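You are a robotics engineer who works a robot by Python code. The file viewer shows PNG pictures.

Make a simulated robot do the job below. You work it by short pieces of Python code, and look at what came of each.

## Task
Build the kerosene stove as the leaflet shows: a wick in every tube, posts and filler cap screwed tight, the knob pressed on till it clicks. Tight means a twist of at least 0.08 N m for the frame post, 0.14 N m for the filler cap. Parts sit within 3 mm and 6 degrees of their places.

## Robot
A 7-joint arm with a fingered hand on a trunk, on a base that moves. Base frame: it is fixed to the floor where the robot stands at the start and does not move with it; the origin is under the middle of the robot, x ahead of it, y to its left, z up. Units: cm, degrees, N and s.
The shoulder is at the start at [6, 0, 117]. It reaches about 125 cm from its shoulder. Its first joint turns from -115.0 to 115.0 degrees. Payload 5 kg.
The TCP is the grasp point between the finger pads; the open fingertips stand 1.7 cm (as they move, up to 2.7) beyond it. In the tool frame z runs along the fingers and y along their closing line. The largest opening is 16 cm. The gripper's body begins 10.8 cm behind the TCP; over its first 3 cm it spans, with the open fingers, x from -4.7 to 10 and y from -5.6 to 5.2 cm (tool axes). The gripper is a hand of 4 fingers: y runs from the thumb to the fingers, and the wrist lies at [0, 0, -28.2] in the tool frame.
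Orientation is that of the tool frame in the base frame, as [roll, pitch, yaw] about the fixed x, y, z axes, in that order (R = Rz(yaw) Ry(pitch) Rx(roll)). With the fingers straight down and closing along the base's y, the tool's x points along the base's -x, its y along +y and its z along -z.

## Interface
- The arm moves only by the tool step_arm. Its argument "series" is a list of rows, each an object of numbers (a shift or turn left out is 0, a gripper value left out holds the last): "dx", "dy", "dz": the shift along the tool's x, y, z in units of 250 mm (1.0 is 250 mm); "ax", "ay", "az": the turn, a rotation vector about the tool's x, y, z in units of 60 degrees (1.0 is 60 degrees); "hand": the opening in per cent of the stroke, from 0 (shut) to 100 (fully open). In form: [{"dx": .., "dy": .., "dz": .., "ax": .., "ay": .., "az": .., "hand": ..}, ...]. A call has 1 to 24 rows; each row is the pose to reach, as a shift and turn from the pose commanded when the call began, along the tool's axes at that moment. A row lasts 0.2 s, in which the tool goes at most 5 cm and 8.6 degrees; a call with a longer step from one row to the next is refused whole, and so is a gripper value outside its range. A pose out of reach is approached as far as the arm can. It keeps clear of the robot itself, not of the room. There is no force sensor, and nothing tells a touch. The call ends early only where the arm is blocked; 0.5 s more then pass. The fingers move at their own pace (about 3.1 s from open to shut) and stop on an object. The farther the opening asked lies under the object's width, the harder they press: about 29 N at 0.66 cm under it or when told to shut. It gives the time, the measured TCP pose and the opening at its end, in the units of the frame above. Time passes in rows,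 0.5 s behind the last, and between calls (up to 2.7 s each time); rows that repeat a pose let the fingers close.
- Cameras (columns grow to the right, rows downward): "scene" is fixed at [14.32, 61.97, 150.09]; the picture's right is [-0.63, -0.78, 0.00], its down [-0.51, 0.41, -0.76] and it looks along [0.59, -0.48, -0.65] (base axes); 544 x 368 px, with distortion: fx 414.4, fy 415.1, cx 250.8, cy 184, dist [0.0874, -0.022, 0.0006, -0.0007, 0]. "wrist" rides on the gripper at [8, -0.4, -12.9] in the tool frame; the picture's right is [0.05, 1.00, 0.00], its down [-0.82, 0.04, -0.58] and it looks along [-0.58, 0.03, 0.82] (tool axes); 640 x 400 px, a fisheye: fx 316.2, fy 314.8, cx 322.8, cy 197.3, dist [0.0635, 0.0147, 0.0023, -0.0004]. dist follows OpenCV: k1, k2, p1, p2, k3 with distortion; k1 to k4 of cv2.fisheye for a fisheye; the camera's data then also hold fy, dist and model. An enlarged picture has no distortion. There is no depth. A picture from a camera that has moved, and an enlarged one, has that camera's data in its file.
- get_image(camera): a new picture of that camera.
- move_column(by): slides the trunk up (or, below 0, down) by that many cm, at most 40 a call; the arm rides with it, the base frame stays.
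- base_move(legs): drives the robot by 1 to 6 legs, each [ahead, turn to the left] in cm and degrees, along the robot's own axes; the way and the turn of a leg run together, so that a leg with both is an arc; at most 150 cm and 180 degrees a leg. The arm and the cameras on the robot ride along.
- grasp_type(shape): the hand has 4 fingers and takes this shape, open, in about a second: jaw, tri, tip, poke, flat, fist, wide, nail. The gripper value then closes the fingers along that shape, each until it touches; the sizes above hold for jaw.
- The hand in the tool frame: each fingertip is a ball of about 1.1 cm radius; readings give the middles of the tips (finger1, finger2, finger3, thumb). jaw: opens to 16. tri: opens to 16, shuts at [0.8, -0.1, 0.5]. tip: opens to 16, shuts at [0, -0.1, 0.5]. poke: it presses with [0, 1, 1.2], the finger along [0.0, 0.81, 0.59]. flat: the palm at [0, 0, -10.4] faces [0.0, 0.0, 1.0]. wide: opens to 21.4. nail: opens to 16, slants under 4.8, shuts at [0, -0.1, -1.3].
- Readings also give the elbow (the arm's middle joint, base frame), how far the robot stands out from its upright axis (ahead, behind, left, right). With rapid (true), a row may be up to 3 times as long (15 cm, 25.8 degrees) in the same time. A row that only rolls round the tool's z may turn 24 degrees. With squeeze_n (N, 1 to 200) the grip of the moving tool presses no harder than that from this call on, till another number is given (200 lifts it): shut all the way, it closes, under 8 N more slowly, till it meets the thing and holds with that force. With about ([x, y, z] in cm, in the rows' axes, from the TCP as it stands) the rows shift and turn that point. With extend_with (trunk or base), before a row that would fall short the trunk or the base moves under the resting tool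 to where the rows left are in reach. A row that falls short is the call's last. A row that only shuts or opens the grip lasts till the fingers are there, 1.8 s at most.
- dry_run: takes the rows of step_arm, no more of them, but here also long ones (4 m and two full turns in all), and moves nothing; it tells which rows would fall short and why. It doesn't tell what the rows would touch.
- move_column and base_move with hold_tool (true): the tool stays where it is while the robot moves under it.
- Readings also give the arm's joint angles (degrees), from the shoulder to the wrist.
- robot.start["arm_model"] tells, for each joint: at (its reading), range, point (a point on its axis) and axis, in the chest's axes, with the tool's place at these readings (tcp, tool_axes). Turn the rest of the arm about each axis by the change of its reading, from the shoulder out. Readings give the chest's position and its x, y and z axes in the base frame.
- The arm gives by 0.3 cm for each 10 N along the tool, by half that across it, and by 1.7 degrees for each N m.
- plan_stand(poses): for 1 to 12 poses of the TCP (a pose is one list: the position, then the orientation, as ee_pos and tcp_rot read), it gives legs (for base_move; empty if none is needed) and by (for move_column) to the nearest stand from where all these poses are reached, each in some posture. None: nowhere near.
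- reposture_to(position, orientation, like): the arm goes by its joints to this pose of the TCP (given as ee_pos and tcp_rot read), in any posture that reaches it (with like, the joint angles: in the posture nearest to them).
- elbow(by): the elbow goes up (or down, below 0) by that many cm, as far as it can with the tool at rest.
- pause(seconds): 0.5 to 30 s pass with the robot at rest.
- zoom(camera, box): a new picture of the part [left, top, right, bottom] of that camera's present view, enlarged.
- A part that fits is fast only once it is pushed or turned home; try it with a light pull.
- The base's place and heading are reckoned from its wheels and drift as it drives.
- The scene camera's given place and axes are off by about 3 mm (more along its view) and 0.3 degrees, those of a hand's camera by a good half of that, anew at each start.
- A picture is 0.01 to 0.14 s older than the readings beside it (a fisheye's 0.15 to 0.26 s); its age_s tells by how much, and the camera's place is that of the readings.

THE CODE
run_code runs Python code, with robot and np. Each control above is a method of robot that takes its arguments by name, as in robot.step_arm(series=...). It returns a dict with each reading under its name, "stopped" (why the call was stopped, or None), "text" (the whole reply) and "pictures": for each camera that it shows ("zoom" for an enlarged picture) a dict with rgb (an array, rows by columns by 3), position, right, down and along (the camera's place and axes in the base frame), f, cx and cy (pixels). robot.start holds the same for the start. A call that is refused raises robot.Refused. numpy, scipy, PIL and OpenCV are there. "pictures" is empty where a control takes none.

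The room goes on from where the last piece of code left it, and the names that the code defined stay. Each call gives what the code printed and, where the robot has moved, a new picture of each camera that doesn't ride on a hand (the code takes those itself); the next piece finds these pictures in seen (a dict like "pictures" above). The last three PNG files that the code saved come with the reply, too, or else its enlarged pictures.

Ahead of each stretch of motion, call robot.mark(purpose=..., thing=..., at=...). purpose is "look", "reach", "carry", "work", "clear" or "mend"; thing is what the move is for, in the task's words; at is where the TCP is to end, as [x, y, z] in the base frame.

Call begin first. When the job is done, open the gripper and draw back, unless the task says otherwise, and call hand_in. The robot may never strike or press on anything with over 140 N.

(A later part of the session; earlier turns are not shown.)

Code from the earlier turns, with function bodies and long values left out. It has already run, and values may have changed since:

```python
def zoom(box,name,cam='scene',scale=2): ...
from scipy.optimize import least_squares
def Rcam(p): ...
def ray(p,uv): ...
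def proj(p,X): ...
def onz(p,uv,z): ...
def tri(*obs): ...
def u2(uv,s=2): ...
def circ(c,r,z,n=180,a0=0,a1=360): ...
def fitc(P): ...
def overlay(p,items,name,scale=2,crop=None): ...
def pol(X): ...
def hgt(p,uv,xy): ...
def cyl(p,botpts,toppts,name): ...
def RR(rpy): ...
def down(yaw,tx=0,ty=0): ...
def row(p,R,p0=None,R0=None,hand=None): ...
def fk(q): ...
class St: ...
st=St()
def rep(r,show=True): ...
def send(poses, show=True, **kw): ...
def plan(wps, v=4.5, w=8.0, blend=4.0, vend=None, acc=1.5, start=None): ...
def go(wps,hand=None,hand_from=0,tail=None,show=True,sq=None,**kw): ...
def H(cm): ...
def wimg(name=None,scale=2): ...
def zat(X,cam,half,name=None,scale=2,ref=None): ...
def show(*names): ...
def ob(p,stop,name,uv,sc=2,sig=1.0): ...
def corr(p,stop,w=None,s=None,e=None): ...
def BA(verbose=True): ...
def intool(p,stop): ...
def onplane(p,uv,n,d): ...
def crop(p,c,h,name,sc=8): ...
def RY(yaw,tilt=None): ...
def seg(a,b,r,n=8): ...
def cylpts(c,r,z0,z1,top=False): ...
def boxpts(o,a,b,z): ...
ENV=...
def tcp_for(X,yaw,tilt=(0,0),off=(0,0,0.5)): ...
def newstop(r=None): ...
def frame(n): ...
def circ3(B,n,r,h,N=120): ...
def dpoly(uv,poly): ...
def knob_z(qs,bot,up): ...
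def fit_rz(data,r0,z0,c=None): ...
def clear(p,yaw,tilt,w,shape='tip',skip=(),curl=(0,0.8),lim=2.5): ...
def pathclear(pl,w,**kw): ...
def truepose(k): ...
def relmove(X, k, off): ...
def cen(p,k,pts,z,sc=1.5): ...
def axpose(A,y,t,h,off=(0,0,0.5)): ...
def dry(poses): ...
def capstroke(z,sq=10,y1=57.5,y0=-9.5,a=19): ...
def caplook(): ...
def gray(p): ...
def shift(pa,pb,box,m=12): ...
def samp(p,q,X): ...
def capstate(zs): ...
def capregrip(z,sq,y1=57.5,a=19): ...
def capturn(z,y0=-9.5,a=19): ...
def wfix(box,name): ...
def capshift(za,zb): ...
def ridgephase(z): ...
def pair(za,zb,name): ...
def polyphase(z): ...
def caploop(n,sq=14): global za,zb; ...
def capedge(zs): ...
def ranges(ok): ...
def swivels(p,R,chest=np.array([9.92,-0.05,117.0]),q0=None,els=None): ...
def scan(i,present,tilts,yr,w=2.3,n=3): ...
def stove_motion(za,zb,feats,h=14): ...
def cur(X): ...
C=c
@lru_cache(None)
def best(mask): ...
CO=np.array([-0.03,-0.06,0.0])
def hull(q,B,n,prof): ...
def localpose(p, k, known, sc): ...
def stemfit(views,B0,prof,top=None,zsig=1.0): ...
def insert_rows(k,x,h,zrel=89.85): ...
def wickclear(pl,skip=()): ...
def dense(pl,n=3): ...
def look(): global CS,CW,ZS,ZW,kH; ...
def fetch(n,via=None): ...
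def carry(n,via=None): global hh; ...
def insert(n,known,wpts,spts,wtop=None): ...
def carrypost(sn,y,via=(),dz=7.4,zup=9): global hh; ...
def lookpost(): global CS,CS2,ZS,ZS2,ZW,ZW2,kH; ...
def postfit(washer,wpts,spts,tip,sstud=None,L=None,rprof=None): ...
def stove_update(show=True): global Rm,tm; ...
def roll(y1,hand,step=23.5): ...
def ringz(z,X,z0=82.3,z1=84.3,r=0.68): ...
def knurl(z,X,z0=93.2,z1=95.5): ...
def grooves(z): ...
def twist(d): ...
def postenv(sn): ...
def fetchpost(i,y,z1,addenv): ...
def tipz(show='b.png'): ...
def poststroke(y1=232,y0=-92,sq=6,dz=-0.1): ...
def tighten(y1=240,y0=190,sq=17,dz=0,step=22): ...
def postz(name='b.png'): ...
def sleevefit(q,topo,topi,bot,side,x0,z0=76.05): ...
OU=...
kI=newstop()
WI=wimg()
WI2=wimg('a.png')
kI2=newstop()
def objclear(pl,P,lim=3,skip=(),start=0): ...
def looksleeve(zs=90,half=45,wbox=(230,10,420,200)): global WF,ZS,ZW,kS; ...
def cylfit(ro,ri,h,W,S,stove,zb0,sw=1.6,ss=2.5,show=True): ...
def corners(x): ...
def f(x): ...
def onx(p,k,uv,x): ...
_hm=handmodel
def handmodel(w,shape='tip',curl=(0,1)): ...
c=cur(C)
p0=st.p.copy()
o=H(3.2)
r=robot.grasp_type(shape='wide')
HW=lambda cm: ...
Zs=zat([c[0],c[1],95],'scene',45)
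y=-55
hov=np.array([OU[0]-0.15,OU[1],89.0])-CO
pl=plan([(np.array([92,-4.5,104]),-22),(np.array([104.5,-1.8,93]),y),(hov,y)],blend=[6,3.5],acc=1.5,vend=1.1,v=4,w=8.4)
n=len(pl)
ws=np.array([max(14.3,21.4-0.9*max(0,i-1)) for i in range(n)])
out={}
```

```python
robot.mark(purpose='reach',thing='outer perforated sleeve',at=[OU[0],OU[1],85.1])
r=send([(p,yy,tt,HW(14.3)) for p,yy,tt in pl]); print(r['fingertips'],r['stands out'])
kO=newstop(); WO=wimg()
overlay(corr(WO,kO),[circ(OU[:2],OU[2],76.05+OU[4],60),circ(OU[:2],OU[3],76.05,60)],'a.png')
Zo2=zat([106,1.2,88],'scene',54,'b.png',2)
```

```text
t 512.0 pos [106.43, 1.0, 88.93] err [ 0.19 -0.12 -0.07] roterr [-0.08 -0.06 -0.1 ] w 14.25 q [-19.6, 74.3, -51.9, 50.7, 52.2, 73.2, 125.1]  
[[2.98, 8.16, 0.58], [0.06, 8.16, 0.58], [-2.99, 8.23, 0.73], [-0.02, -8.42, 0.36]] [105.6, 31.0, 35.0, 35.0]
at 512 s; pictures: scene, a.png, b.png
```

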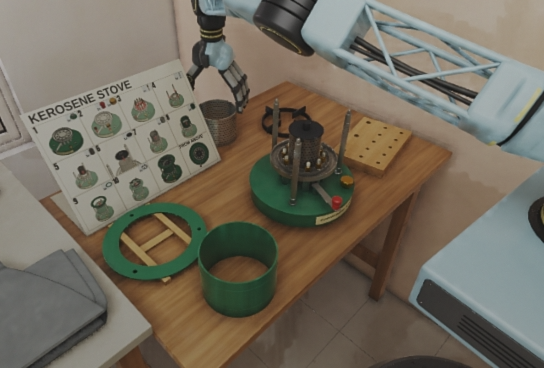

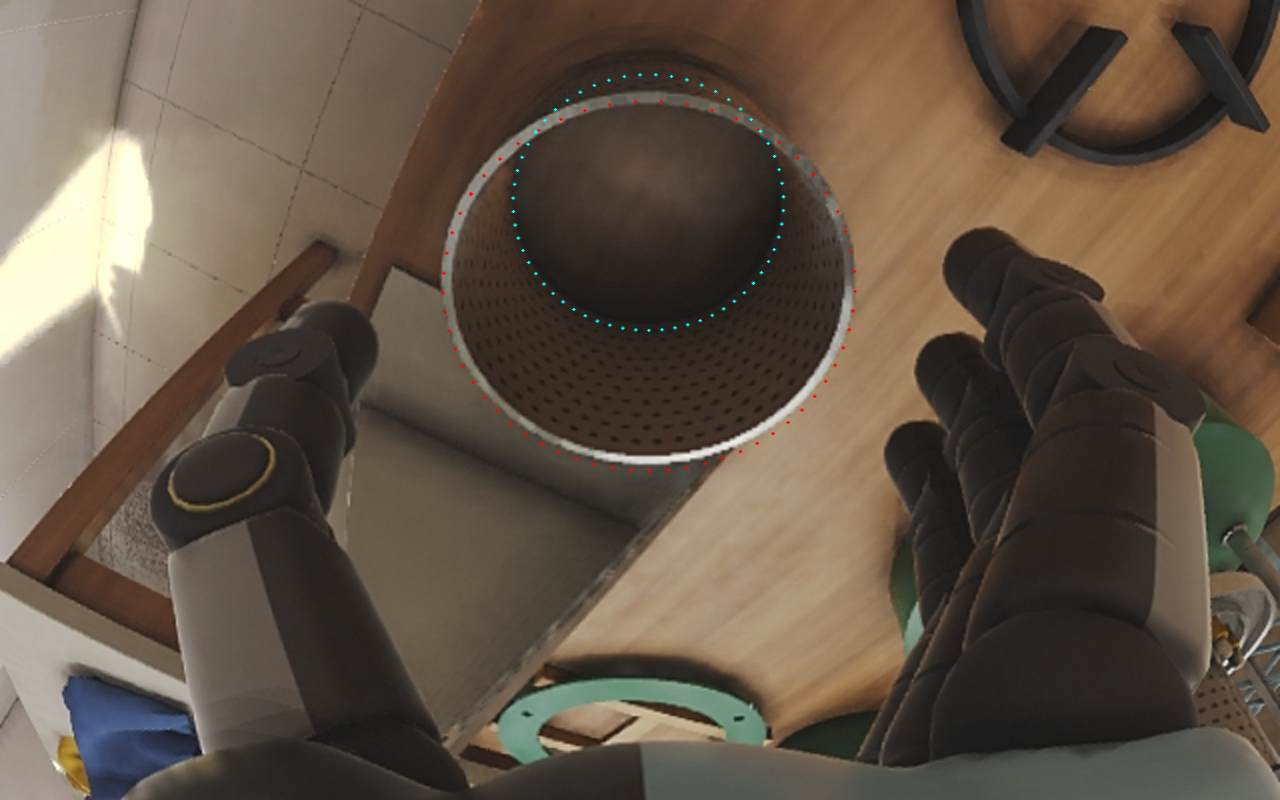

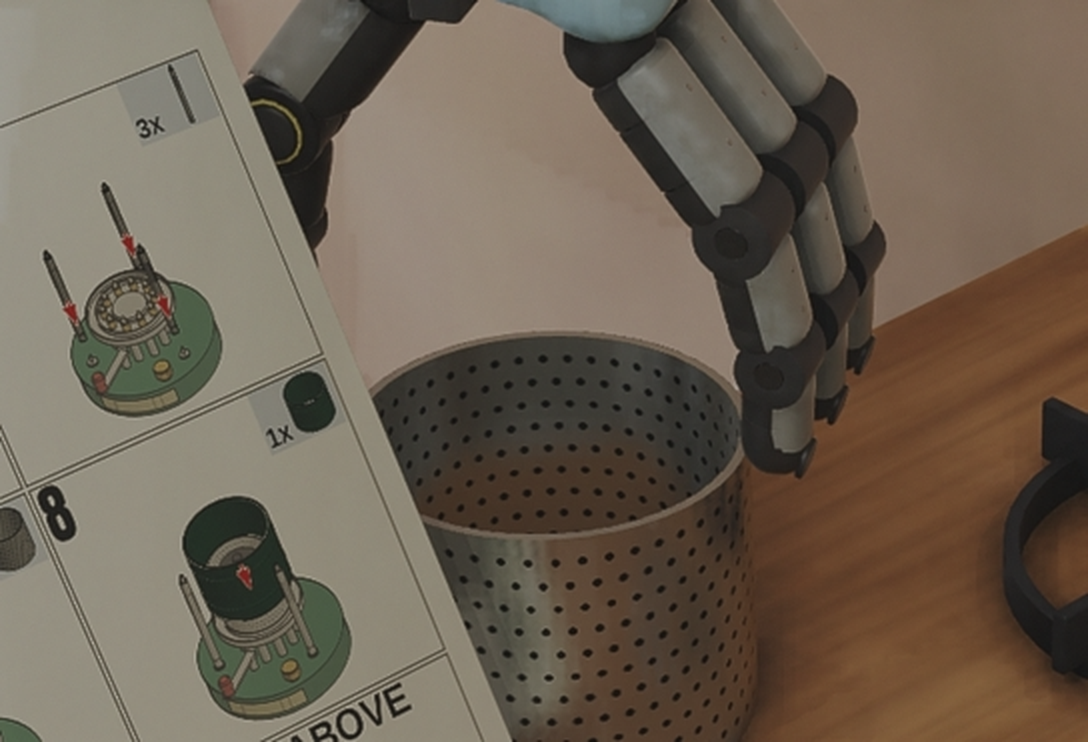

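```python
g=np.r_[st.p[:2]+[-0.06,-0.2],85.0]
pl=plan([(g,y)],acc=1.0,vend=0.7,v=1.6)
r=send([(p,yy,tt,HW(14.0)) for p,yy,tt in pl]+[(g,y,(0,0),0),(g,y,(0,0),0)],squeeze_n=12); print(len(pl),r['fingertips'])
kO2=newstop(); WO2=wimg('a.png'); Zo3=zat([106,1.2,84],'scene',54,'b.png',2)
```

```text
t 514.9 pos [106.33, 0.83, 85.02] err [ 0.15 -0.09  0.02] roterr [-0.02 -0.14  0.  ] w 10.84 q [-19.2, 76.4, -50.5, 51.0, 52.6, 70.5, 124.8]  
4 [[2.98, 5.99, 0.65], [0.04, 6.82, 0.58], [-2.98, 6.1, 0.65], [-0.04, -7.26, 0.39]]
at 515 s; pictures: scene, a.png, b.png
```

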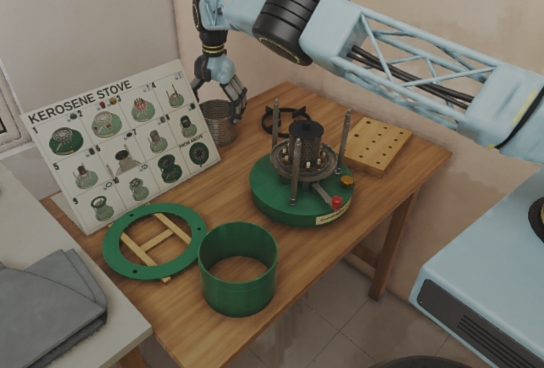

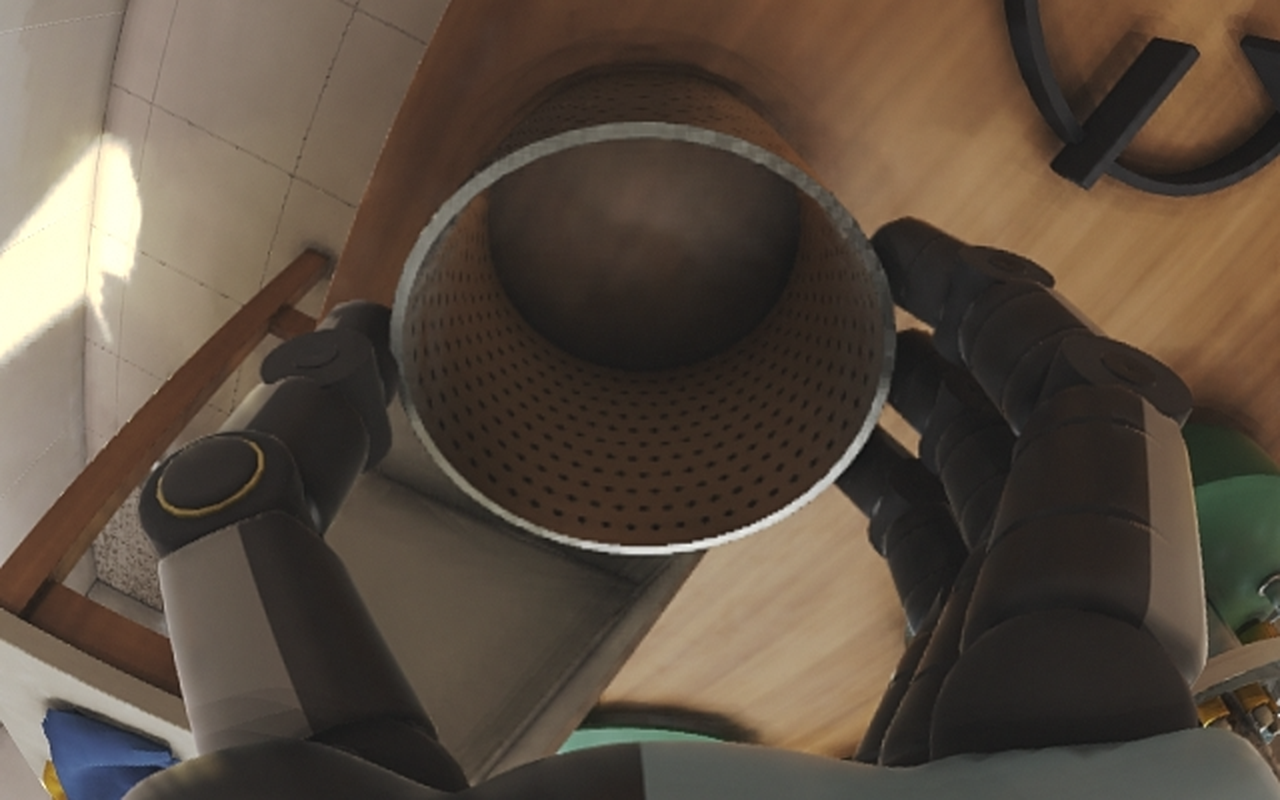

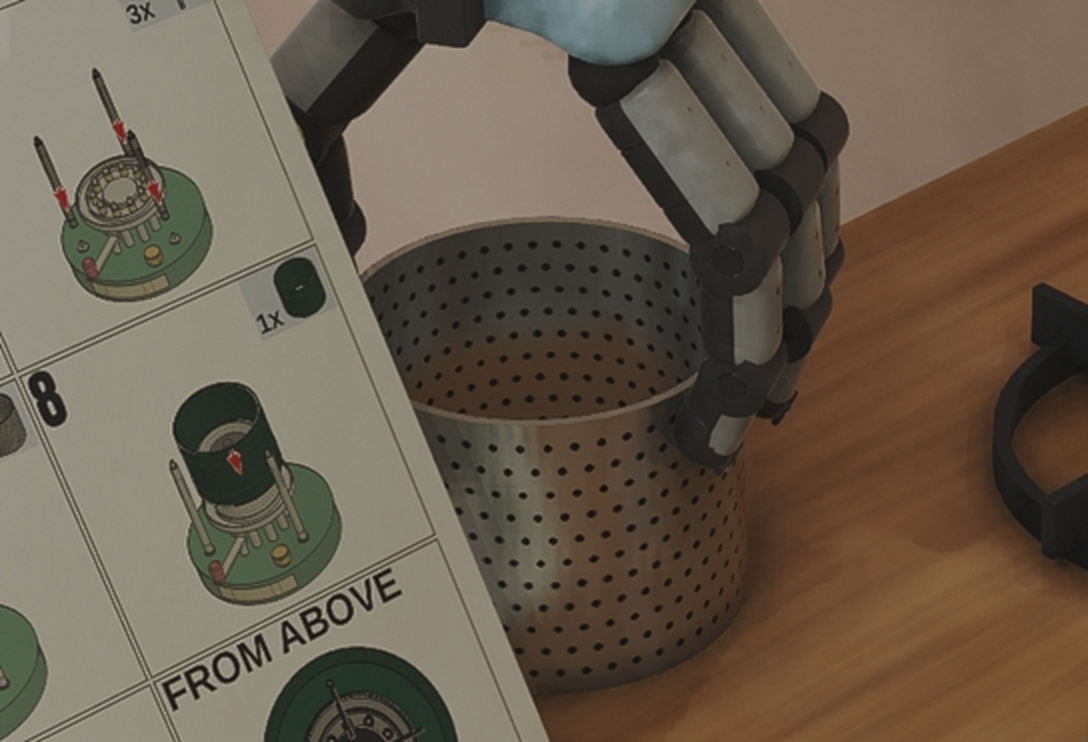

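```python
ENV.pop('outer',None); c=cur(C); y2=-66; offO=np.array([0,-0.22,8.97]); p0=st.p.copy()
g=tcp_for([c[0],c[1],90.6],y2,(0,0),offO)-np.array([0.0,-0.08,0])
pl=plan([(p0+[0,0,3],y),(np.array([102,-2.5,98]),y),(np.array([92,-2,111]),-60),(np.r_[g[:2],111],y2),(g,y2)],blend=[1.5,5,5,2.5],acc=1.2,vend=0.8,v=4)
P=cylpts([0,-0.22],6.07,-0.5,8.97)
c1=pathclear(dense(pl),12.1,shape='jaw',lim=3); c2=objclear(pl,P); print(len(pl),c1,c2,g)
if min(c1.values())>1 and min(c2.values())>0.4:
    robot.mark(purpose='carry',thing='outer perforated sleeve',at=[g[0],g[1],96.45])
    r=send([(p,yy,tt,0) for p,yy,tt in pl]); print(r['fingertips'],r['stands out']); looksleeve(92,54,(170,0,470,300))
```

```text
19 {'leaflet': 2.15, 'PB': 1.75, 'PC': 2.32, 'sprS': 2.66} {'leaflet': 2.18, 'PC': 1.97, 'sprS': 1.79, 'innerS': 2.17, 'in1': 1.38, 'in5': 0.97, 'in0': 1.33, 'in6': 0.91, 'in7': 0.95, 'in8': 1.02, 'in4': 1.11, 'in9': 1.17, 'in2': 1.35, 'in3': 1.26, 'plate': 2.31} [70.12  0.07 99.57]
t 519.1 pos [70.2, -0.02, 99.63] err [ 0.08 -0.09  0.06] roterr [-0.08  0.18 -0.1 ] w 10.66 q [-51.1, 40.3, -65.7, 120.4, 48.3, 52.1, 113.2]  
[[2.98, 5.99, 0.65], [0.04, 6.82, 0.58], [-2.98, 6.1, 0.65], [-0.04, -7.26, 0.39]] [69.8, 31.0, 35.0, 35.0]
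at 519 s; pictures: scene, b.png, a.png
```

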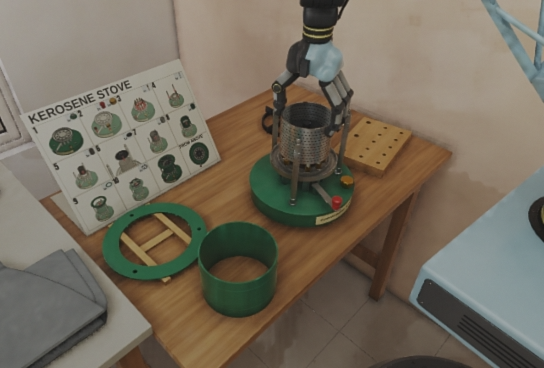

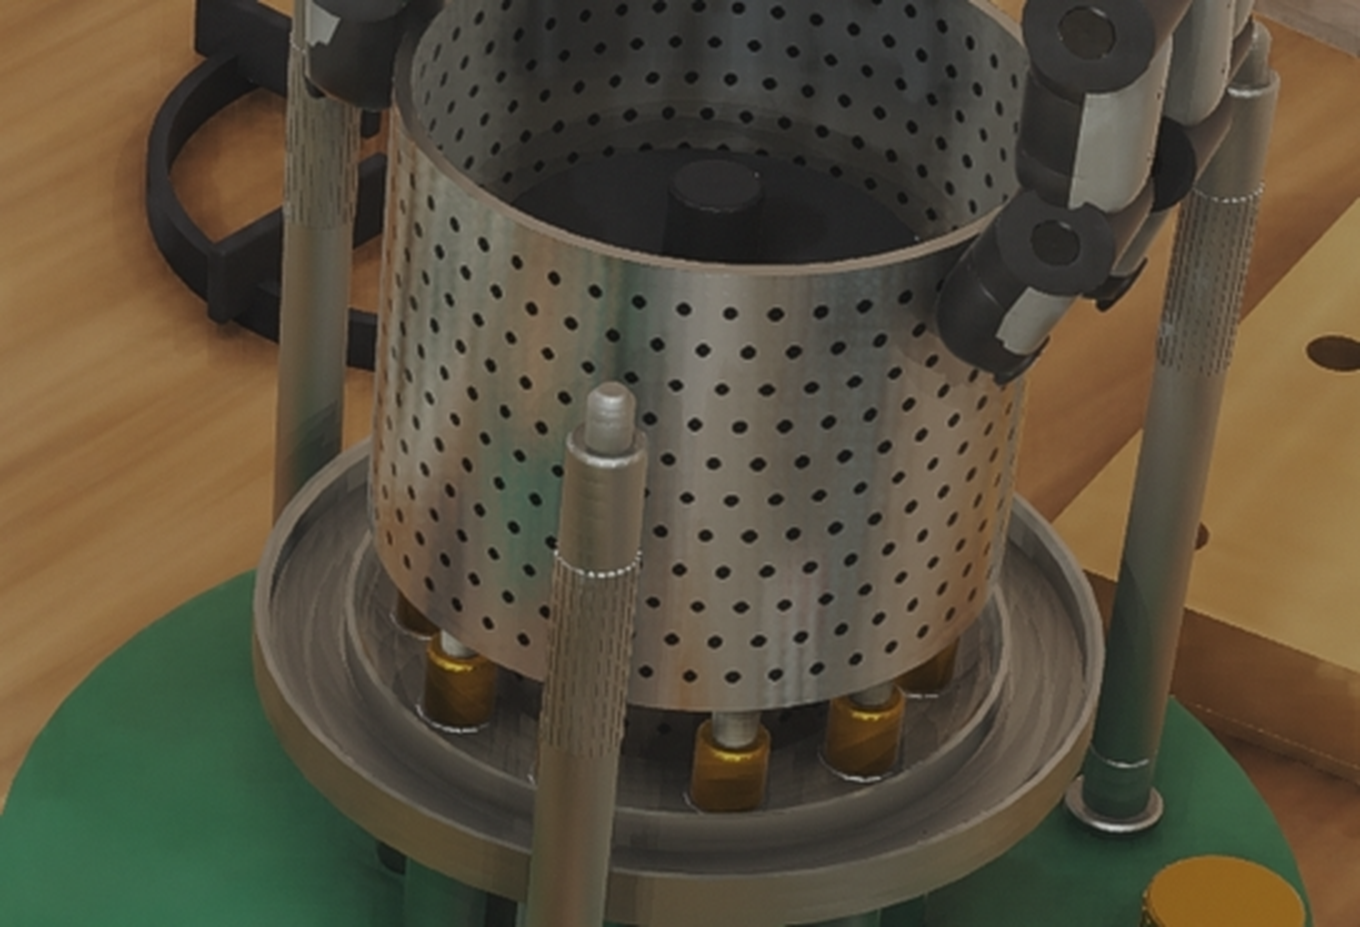

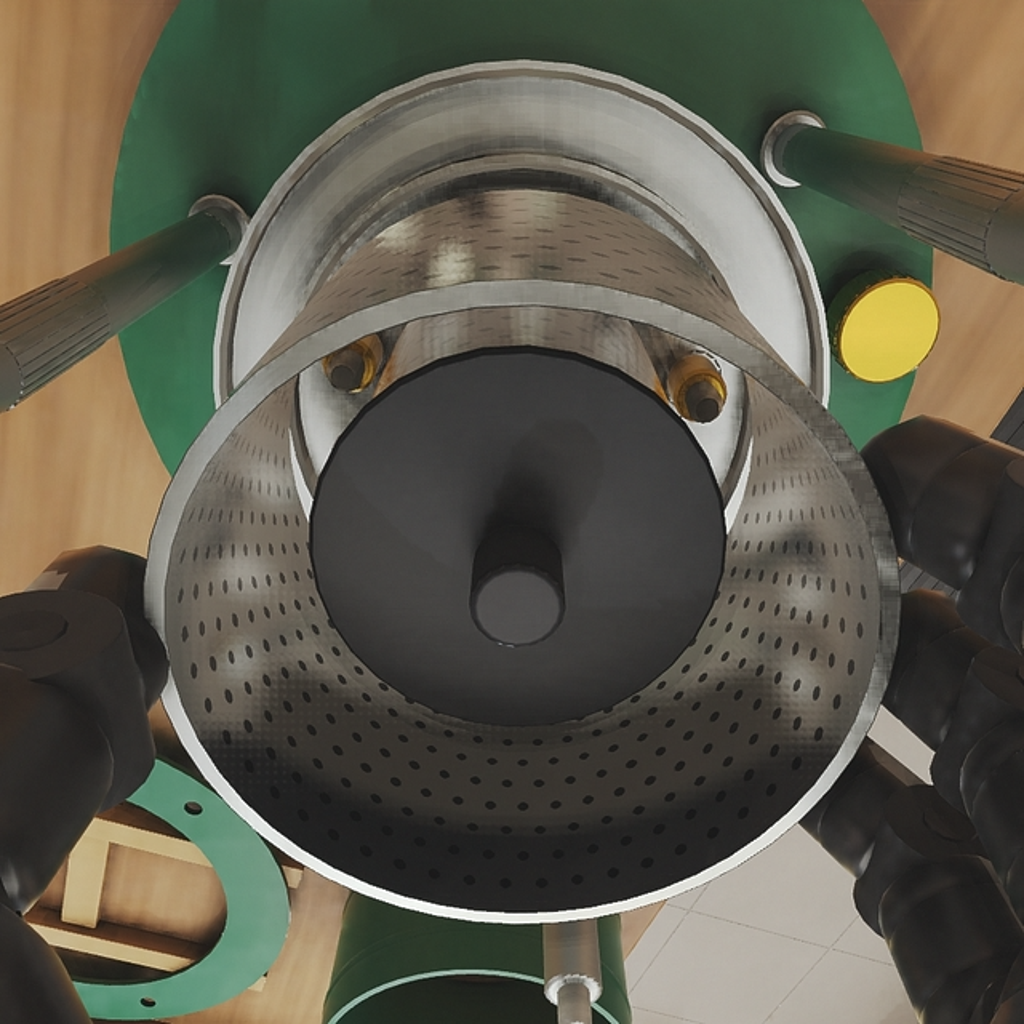

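```python
xs=cylfit(6.07,5.74,9.45,dict(to=[(520,279),(144,590),(901,585),(530,923),(250,380),(800,381),(260,835),(790,832)],ti=[(520,305),(164,590),(880,585),(530,911)],bo=[(520,189),(400,222),(650,227)],bi=[(289,430),(753,440),(309,515),(731,525)]),
 dict(side=[(370,480),(383,220),(1001,560),(1022,430)],bo=[(720,711),(840,695),(940,650),(480,656),(400,597)],to=[(760,276),(560,241),(900,262),(391,85)]),[(8.3,88.3,[(213,350),(832,360),(530,60),(300,155),(750,153),(222,285),(822,283)]),(4.2,96.3,[(308,535),(727,540),(520,726)])],90.6)
```

```text
bottom [70.25  0.24 90.59] offset [ 0.07 -0.16] tilt [-0.03 -0.17] e [-0.09  0.12 -0.07 -0.15 -0.01 -0.  ] rms 1.16
at 519 s; pictures: a.png, b.png
```

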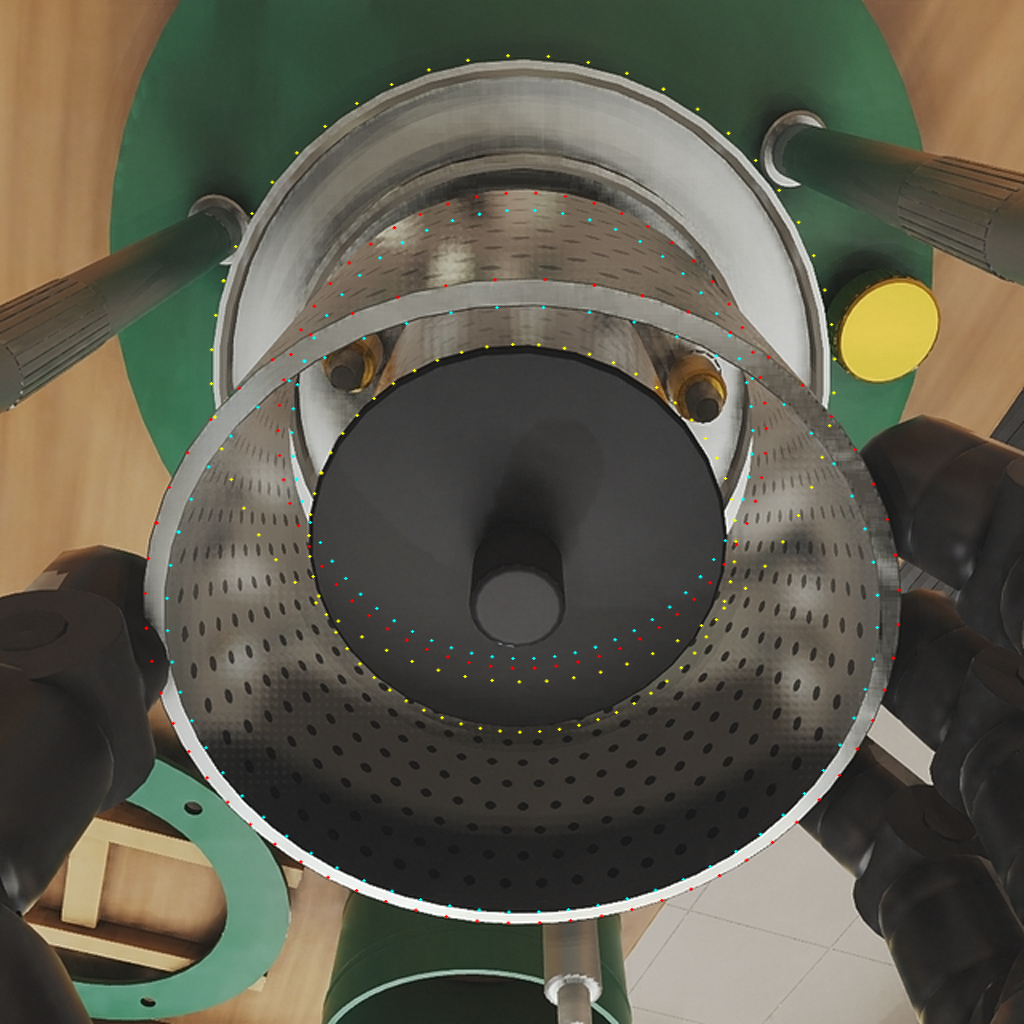

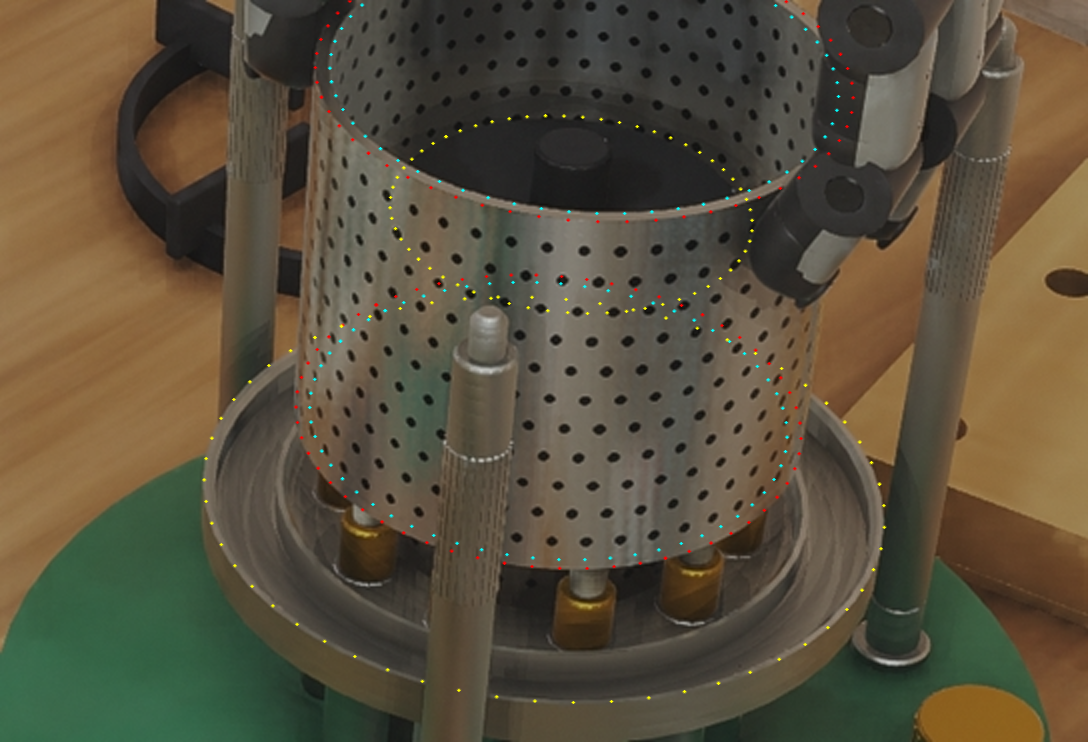

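```python
p0=st.p.copy(); d=np.array([0.06,-0.14]); z=np.zeros(2)
r=send([(p0+np.r_[d,-s_],y2,z,0) for s_ in (0.5,1.1,1.7,2.2,2.6,2.95,3.15)]); print(r['fingertips'])
looksleeve(92,54,(170,0,470,300))
c=cur(C); it=[np.vstack([circ(c,6.07,87.47,80),circ(c,6.07,96.95,80)])]
overlay(corr(ZS,'s'),it,'b.png',2.5)
```

```text
t 520.9 pos [70.26, -0.1, 96.49] err [ 0.08 -0.03  0.07] roterr [-0.12  0.27 -0.2 ] w 10.67 q [-48.8, 42.7, -62.8, 121.0, 51.8, 50.0, 110.6]  
[[2.97, 5.93, 0.6], [0.04, 6.82, 0.58], [-3.04, 5.95, 0.57], [-0.04, -7.26, 0.39]]
at 521 s; pictures: scene, a.png, b.png
```

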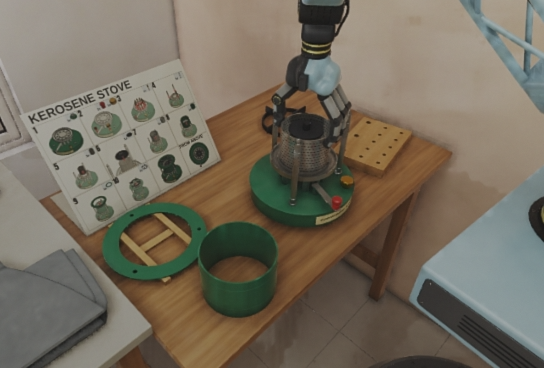

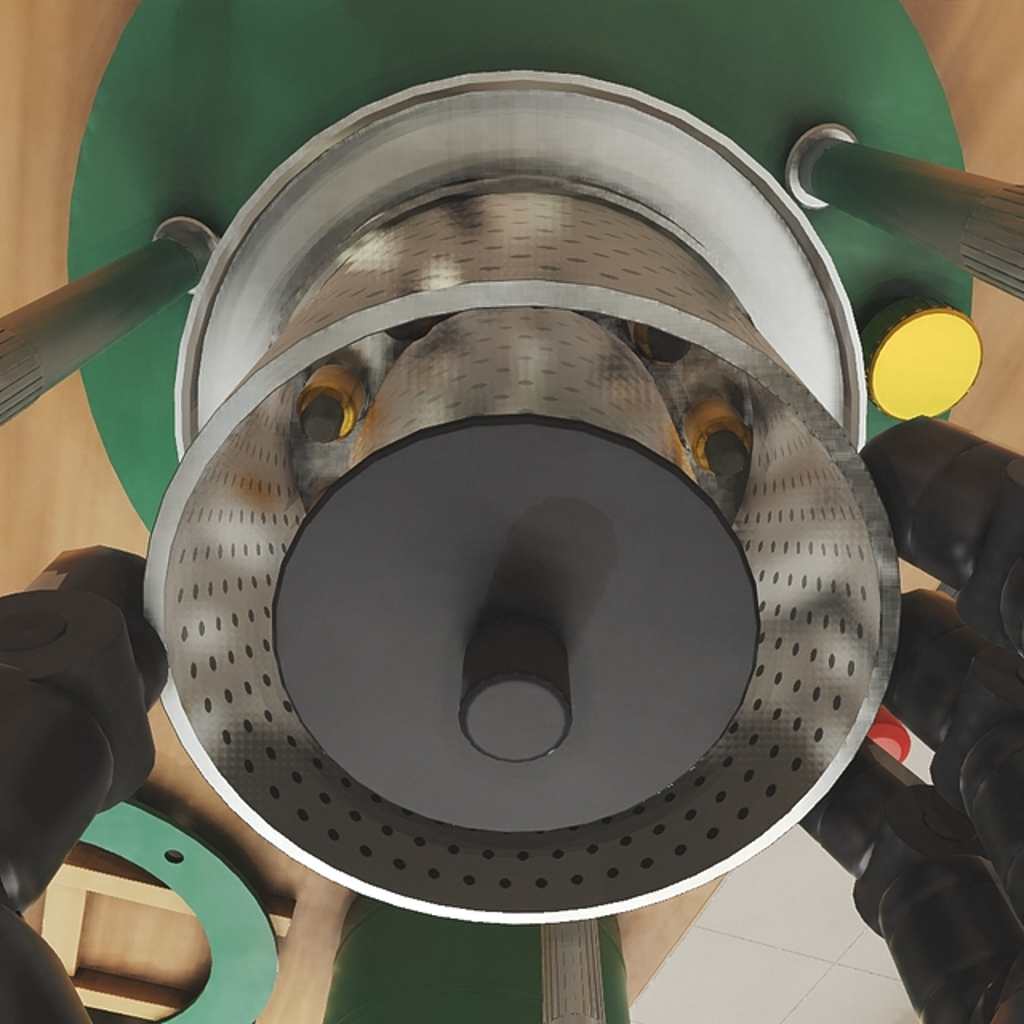

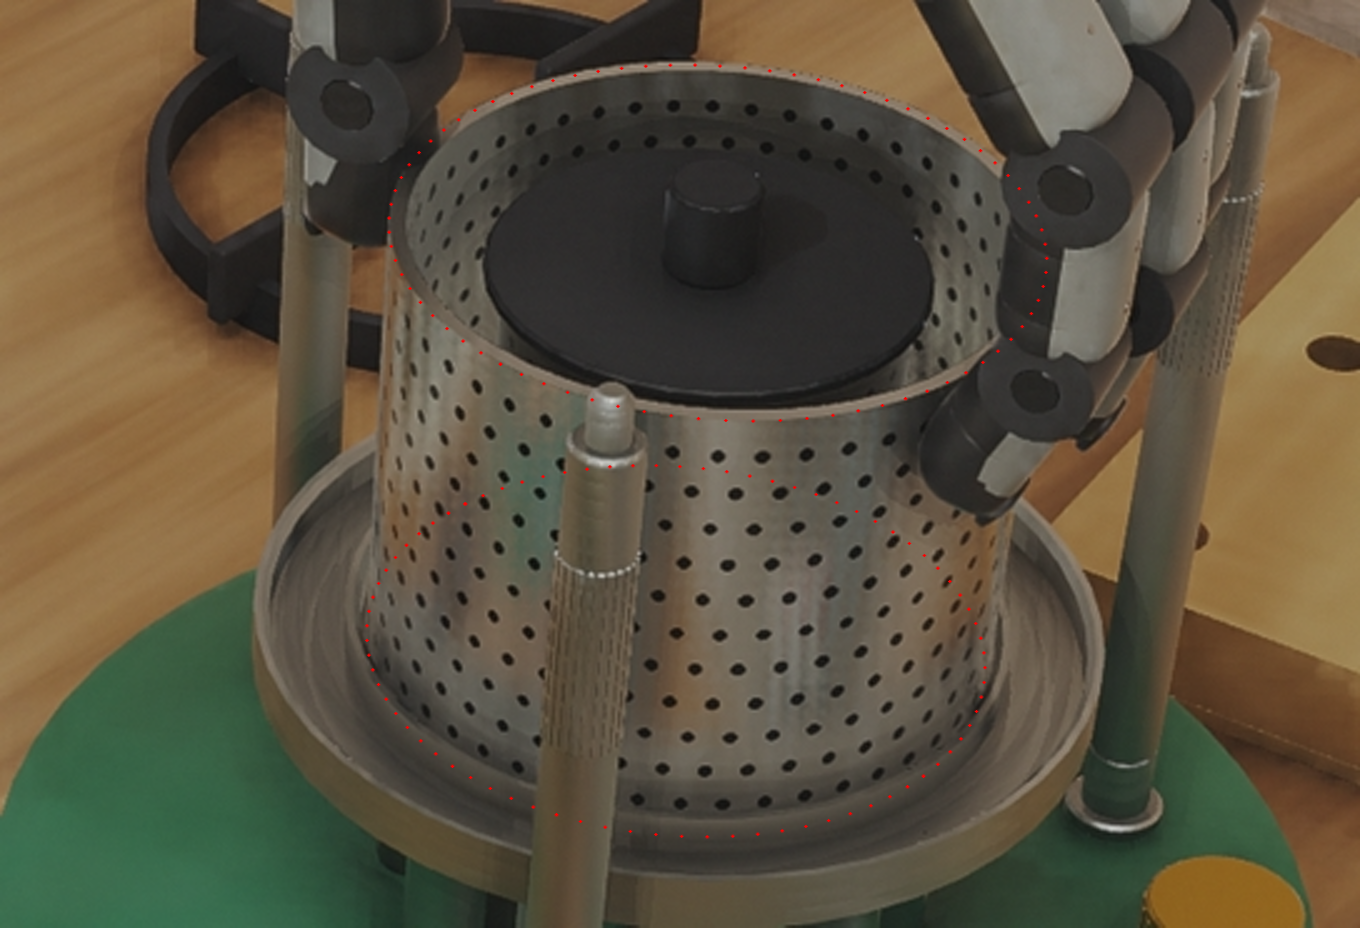

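```python
Zh=zat([57.6,30.9,82],'scene',80,'a.png',2.5)
```

```text
at 521 s; pictures: a.png
```

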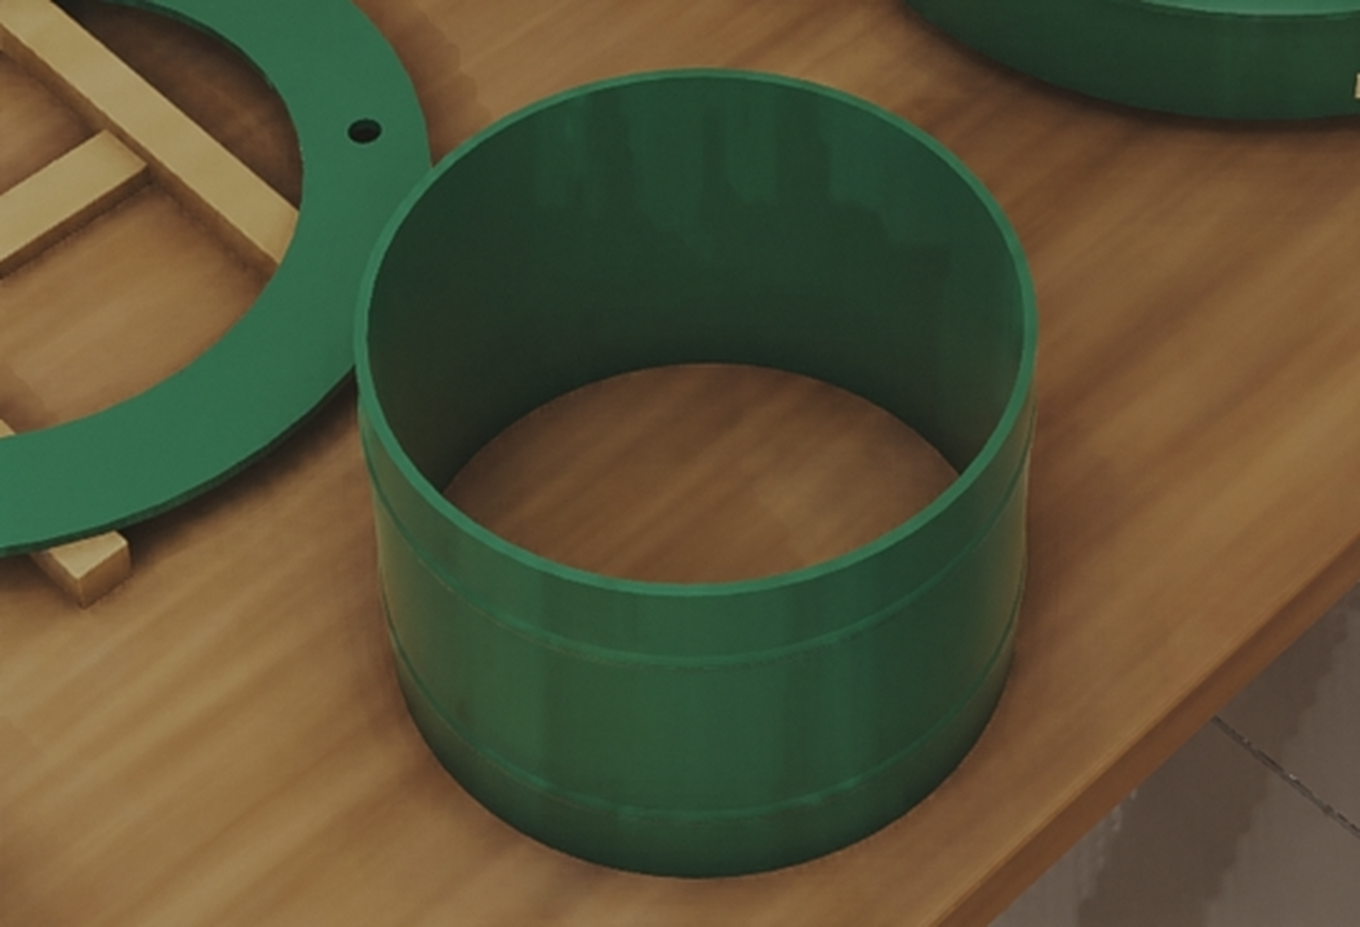

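```python
SH=sleevefit(corr(Zh,'s'),u2([(354,340),(700,68),(1038,320),(700,596),(430,168),(950,155),(450,520),(950,512)],2.5),u2([(367,335),(700,78),(1024,320),(700,584),(445,497),(960,477)],2.5),u2([(700,878),(500,825),(900,822),(410,700),(1003,695)],2.5),u2([(374,500),(1026,520)],2.5),[57.6,30.9,7.8,7.5,11])
ENV['shield']=cylpts(SH[:2],SH[2],76.05,76.05+SH[4]); c=cur(C); ENV['outerS']=cylpts(c,6.07,87.5,97)
y=-66; p0=st.p.copy(); hov=np.array([SH[0],SH[1],76.05+SH[4]+3.6])-CO
pl=plan([(p0+[0,0,8],y),(np.array([60,25,103]),y),(hov+[0,0,3],y),(hov,y)],blend=[2.5,6,1.5],acc=1.6,vend=1.2,v=4.4)
n=len(pl); ws=[14 if p[2]<101.5 and i<5 else 18.5 for i,(p,_,_) in enumerate(pl)]
out={}
for (p,yy,tt),w in zip(dense(pl),np.repeat(ws,3)):
    for k,v in clear(p,yy,tt,w,'jaw',lim=4).items(): out[k]=min(out.get(k,9),v)
print(n,ws,out); print(dry(pl+[(hov-[0,0,4.5],y,(0,0))]))
for yy in (-70,-68,-66,-64): print(yy,clear([c[0],c[1],97.8],yy,(0,0),17.5,'jaw',lim=3))
```

```text
[57.47 30.62  7.89  7.56 10.96] 0.8587714812212454
14 [14, 14, 18.5, 18.5, 18.5, 18.5, 18.5, 18.5, 18.5, 18.5, 18.5, 18.5, 18.5, 18.5] {'PB': 1.62, 'PC': 1.7, 'innerS': 2.41, 'sprS': 1.84, 'outerS': 0.07, 'shield': 2.71}
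every row is in reach

-70 {'PB': 2.95, 'PC': 0.82, 'outerS': 1.3}
-68 {'PB': 2.61, 'PC': 1.15, 'outerS': 1.31}
-66 {'PB': 2.26, 'PC': 1.49, 'outerS': 1.31}
-64 {'PB': 1.92, 'PC': 1.82, 'outerS': 1.3}
at 521 s; pictures: scene
```

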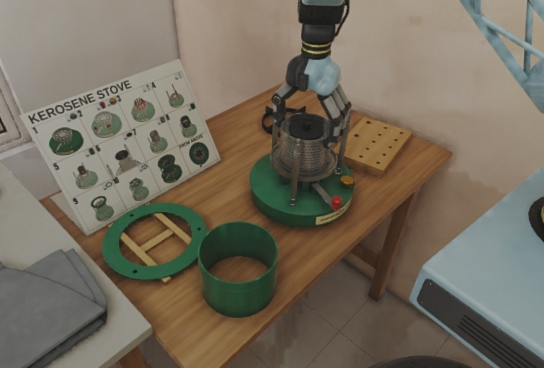

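```python
y=-48
pl=plan([(p0+[0,0,8],-66),(np.array([60,25,103.5]),y-3),(hov+[0,0,3],y),(hov,y)],blend=[2.5,6,1.5],acc=1.6,vend=1.2,v=4.4)
print(pathclear(dense(pl)[3:],18.5,shape='jaw',lim=4))
robot.mark(purpose='clear',thing='outer perforated sleeve',at=(p0+[0,0,8]).tolist())
send([(p0,-66,(0,0),HW(14.5))],show=False)
robot.mark(purpose='reach',thing='green shield',at=[SH[0],SH[1],86.4])
r=send([(p,yy,tt,HW(18.3)) for p,yy,tt in pl]); print(r['fingertips'],r['stands out'])
kO=newstop(); WO=wimg()
overlay(corr(WO,kO),[circ(SH[:2],SH[2],76.05+SH[4],60),circ(SH[:2],SH[3],76.05,60)],'a.png')
Zs=zat([c[0],c[1],93],'scene',54); overlay(corr(Zs,'s'),[np.vstack([circ(c,6.07,96.95,80),circ(c,4.2,96.3,60)])],'b.png',2.5)
```

```text
{'PB': 2.59, 'PC': 1.41, 'sprS': 3.85, 'outerS': 2.23, 'shield': 2.7}
t 525.8 pos [57.48, 30.55, 90.49] err [-0.02 -0.13 -0.12] roterr [-0.22 -0.06 -0.3 ] w 18.51 q [-81.9, 44.4, -56.0, 125.6, 58.3, 42.7, 123.4]  
[[2.95, 10.15, -0.17], [0.08, 10.22, -0.07], [-3.02, 10.2, -0.04], [-0.01, -10.4, -0.26]] [57.3, 31.0, 44.6, 35.0]
at 526 s; pictures: scene, a.png, b.png
```

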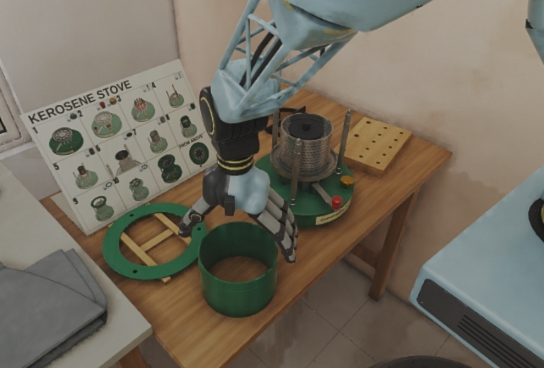

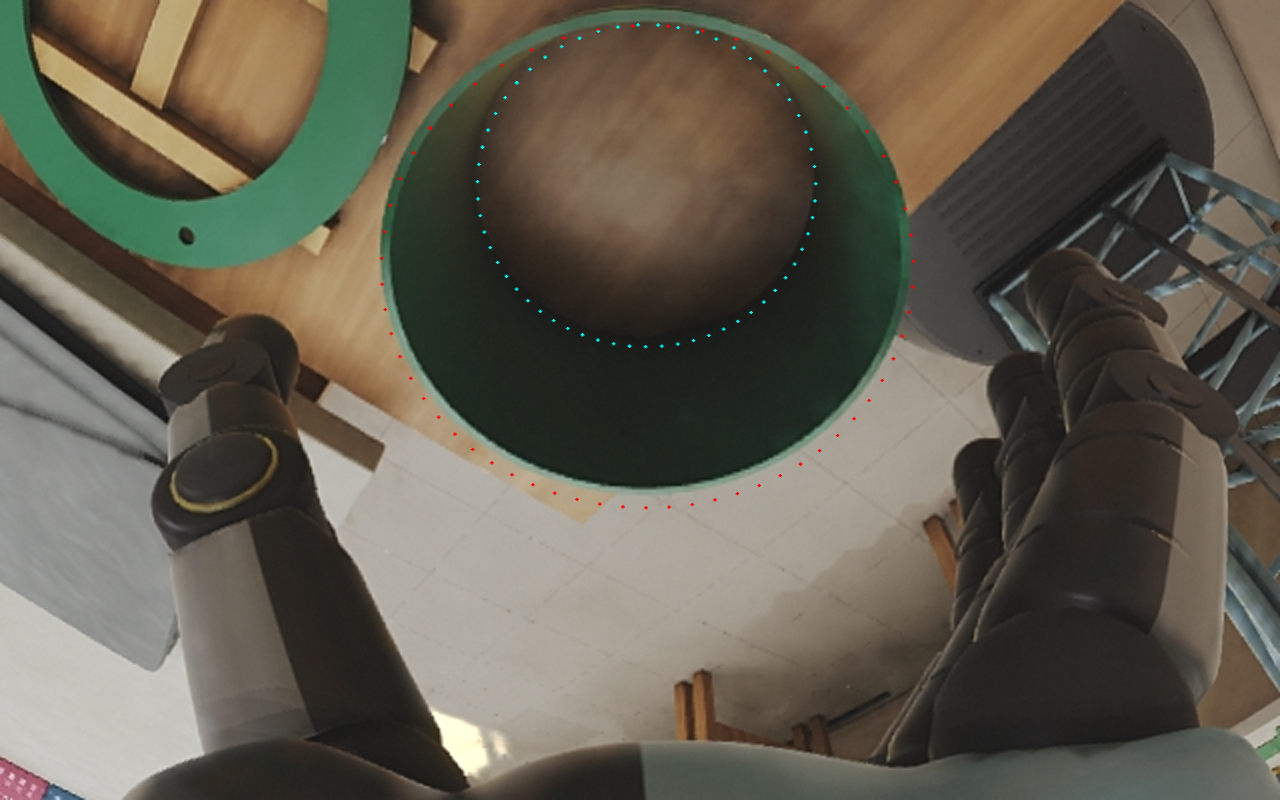

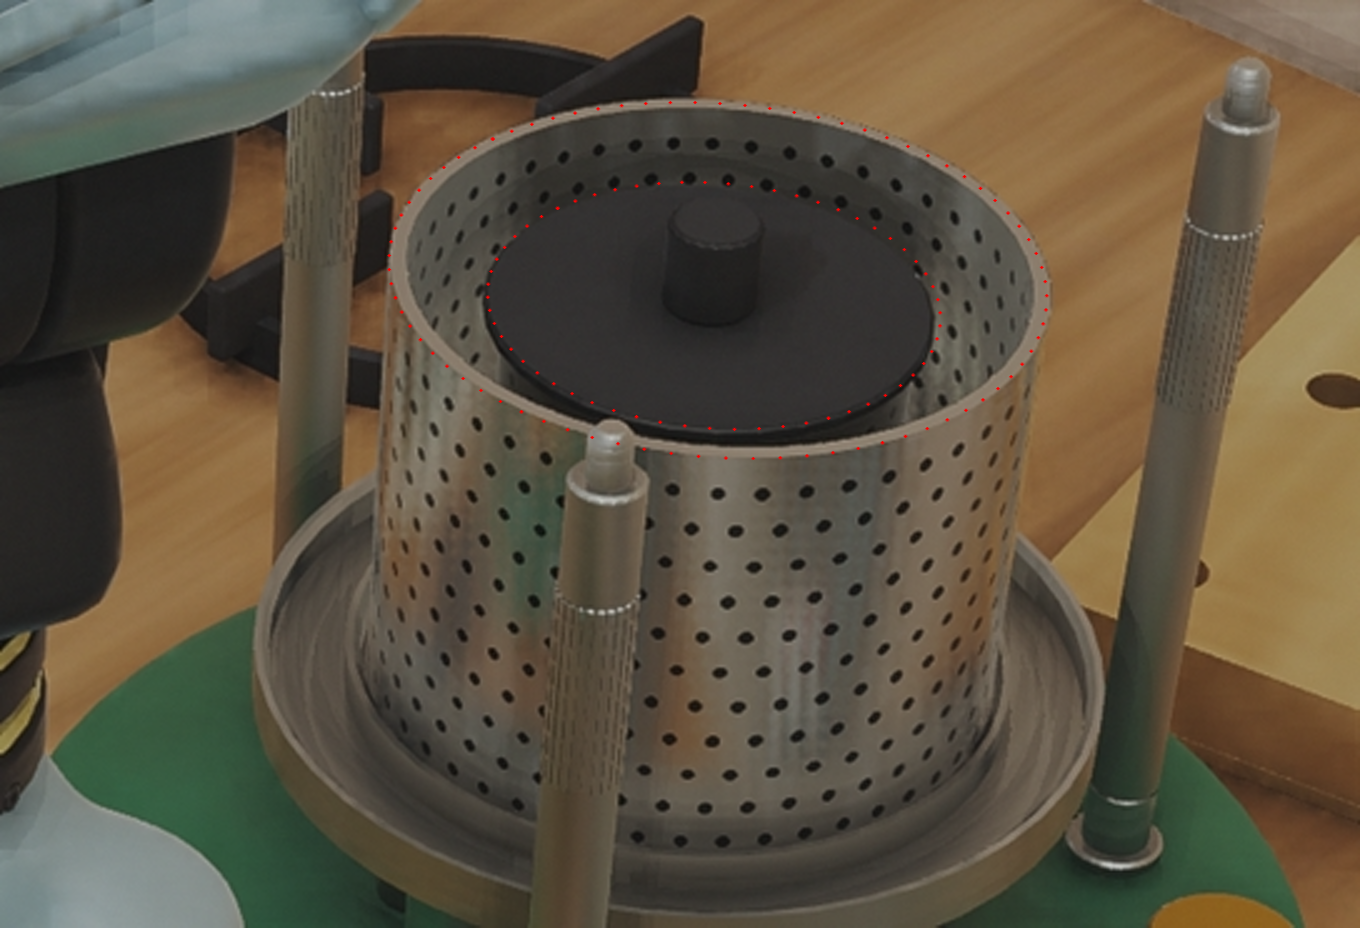

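```python
qt=intool(WO,kO)
po=u2([(645,9),(381,240),(910,250),(645,493),(470,72),(820,70),(480,444),(820,440)]); pi_=u2([(645,22),(391,240),(900,250),(645,485)]); pb=u2([(477,180),(813,180),(645,333)])
def f(x): return np.r_[dpoly(po,proj(qt,circ3(x,[0,0,1],7.89,0))),dpoly(pi_,proj(qt,circ3(x,[0,0,1],7.56,0))),dpoly(pb[:2],proj(qt,circ3(x,[0,0,1],7.56,10.96)))]
s=least_squares(f,[0.3,0.1,3.5],diff_step=1e-3); print(s.x,s.fun.round(1)); XT=s.x
```

```text
[ 0.29 -0.11  3.76] [-0.2  0.2  0.4  0.7  0.5  0.1 -0.9 -1.9 -0.5 -0.2  0.1  1.4  0.   0.6]
at 526 s; pictures: none, as the robot has not moved
```

```python
g=st.p+st.R.apply([0.29,0.03,4.3])
pl=plan([(g,y)],acc=1.0,vend=0.7,v=1.6)
r=send([(p,yy,tt,HW(17.6)) for p,yy,tt in pl]+[(g,y,(0,0),0),(g,y,(0,0),0)],squeeze_n=14); print(len(pl),r['fingertips'])
kO2=newstop(); WO2=wimg('a.png'); Zo3=zat([SH[0],SH[1],84],'scene',80,'b.png',2)
```

```text
t 528.7 pos [57.7, 30.27, 86.33] err [ 0.03 -0.18  0.02] roterr [-0.15 -0.13 -0.3 ] w 15.33 q [-77.8, 47.2, -50.8, 125.6, 63.5, 39.2, 119.1]  
4 [[2.94, 8.02, 0.61], [0.06, 8.98, 0.64], [-2.95, 8.35, 0.6], [-0.06, -9.65, 0.27]]
at 529 s; pictures: scene, a.png, b.png
```

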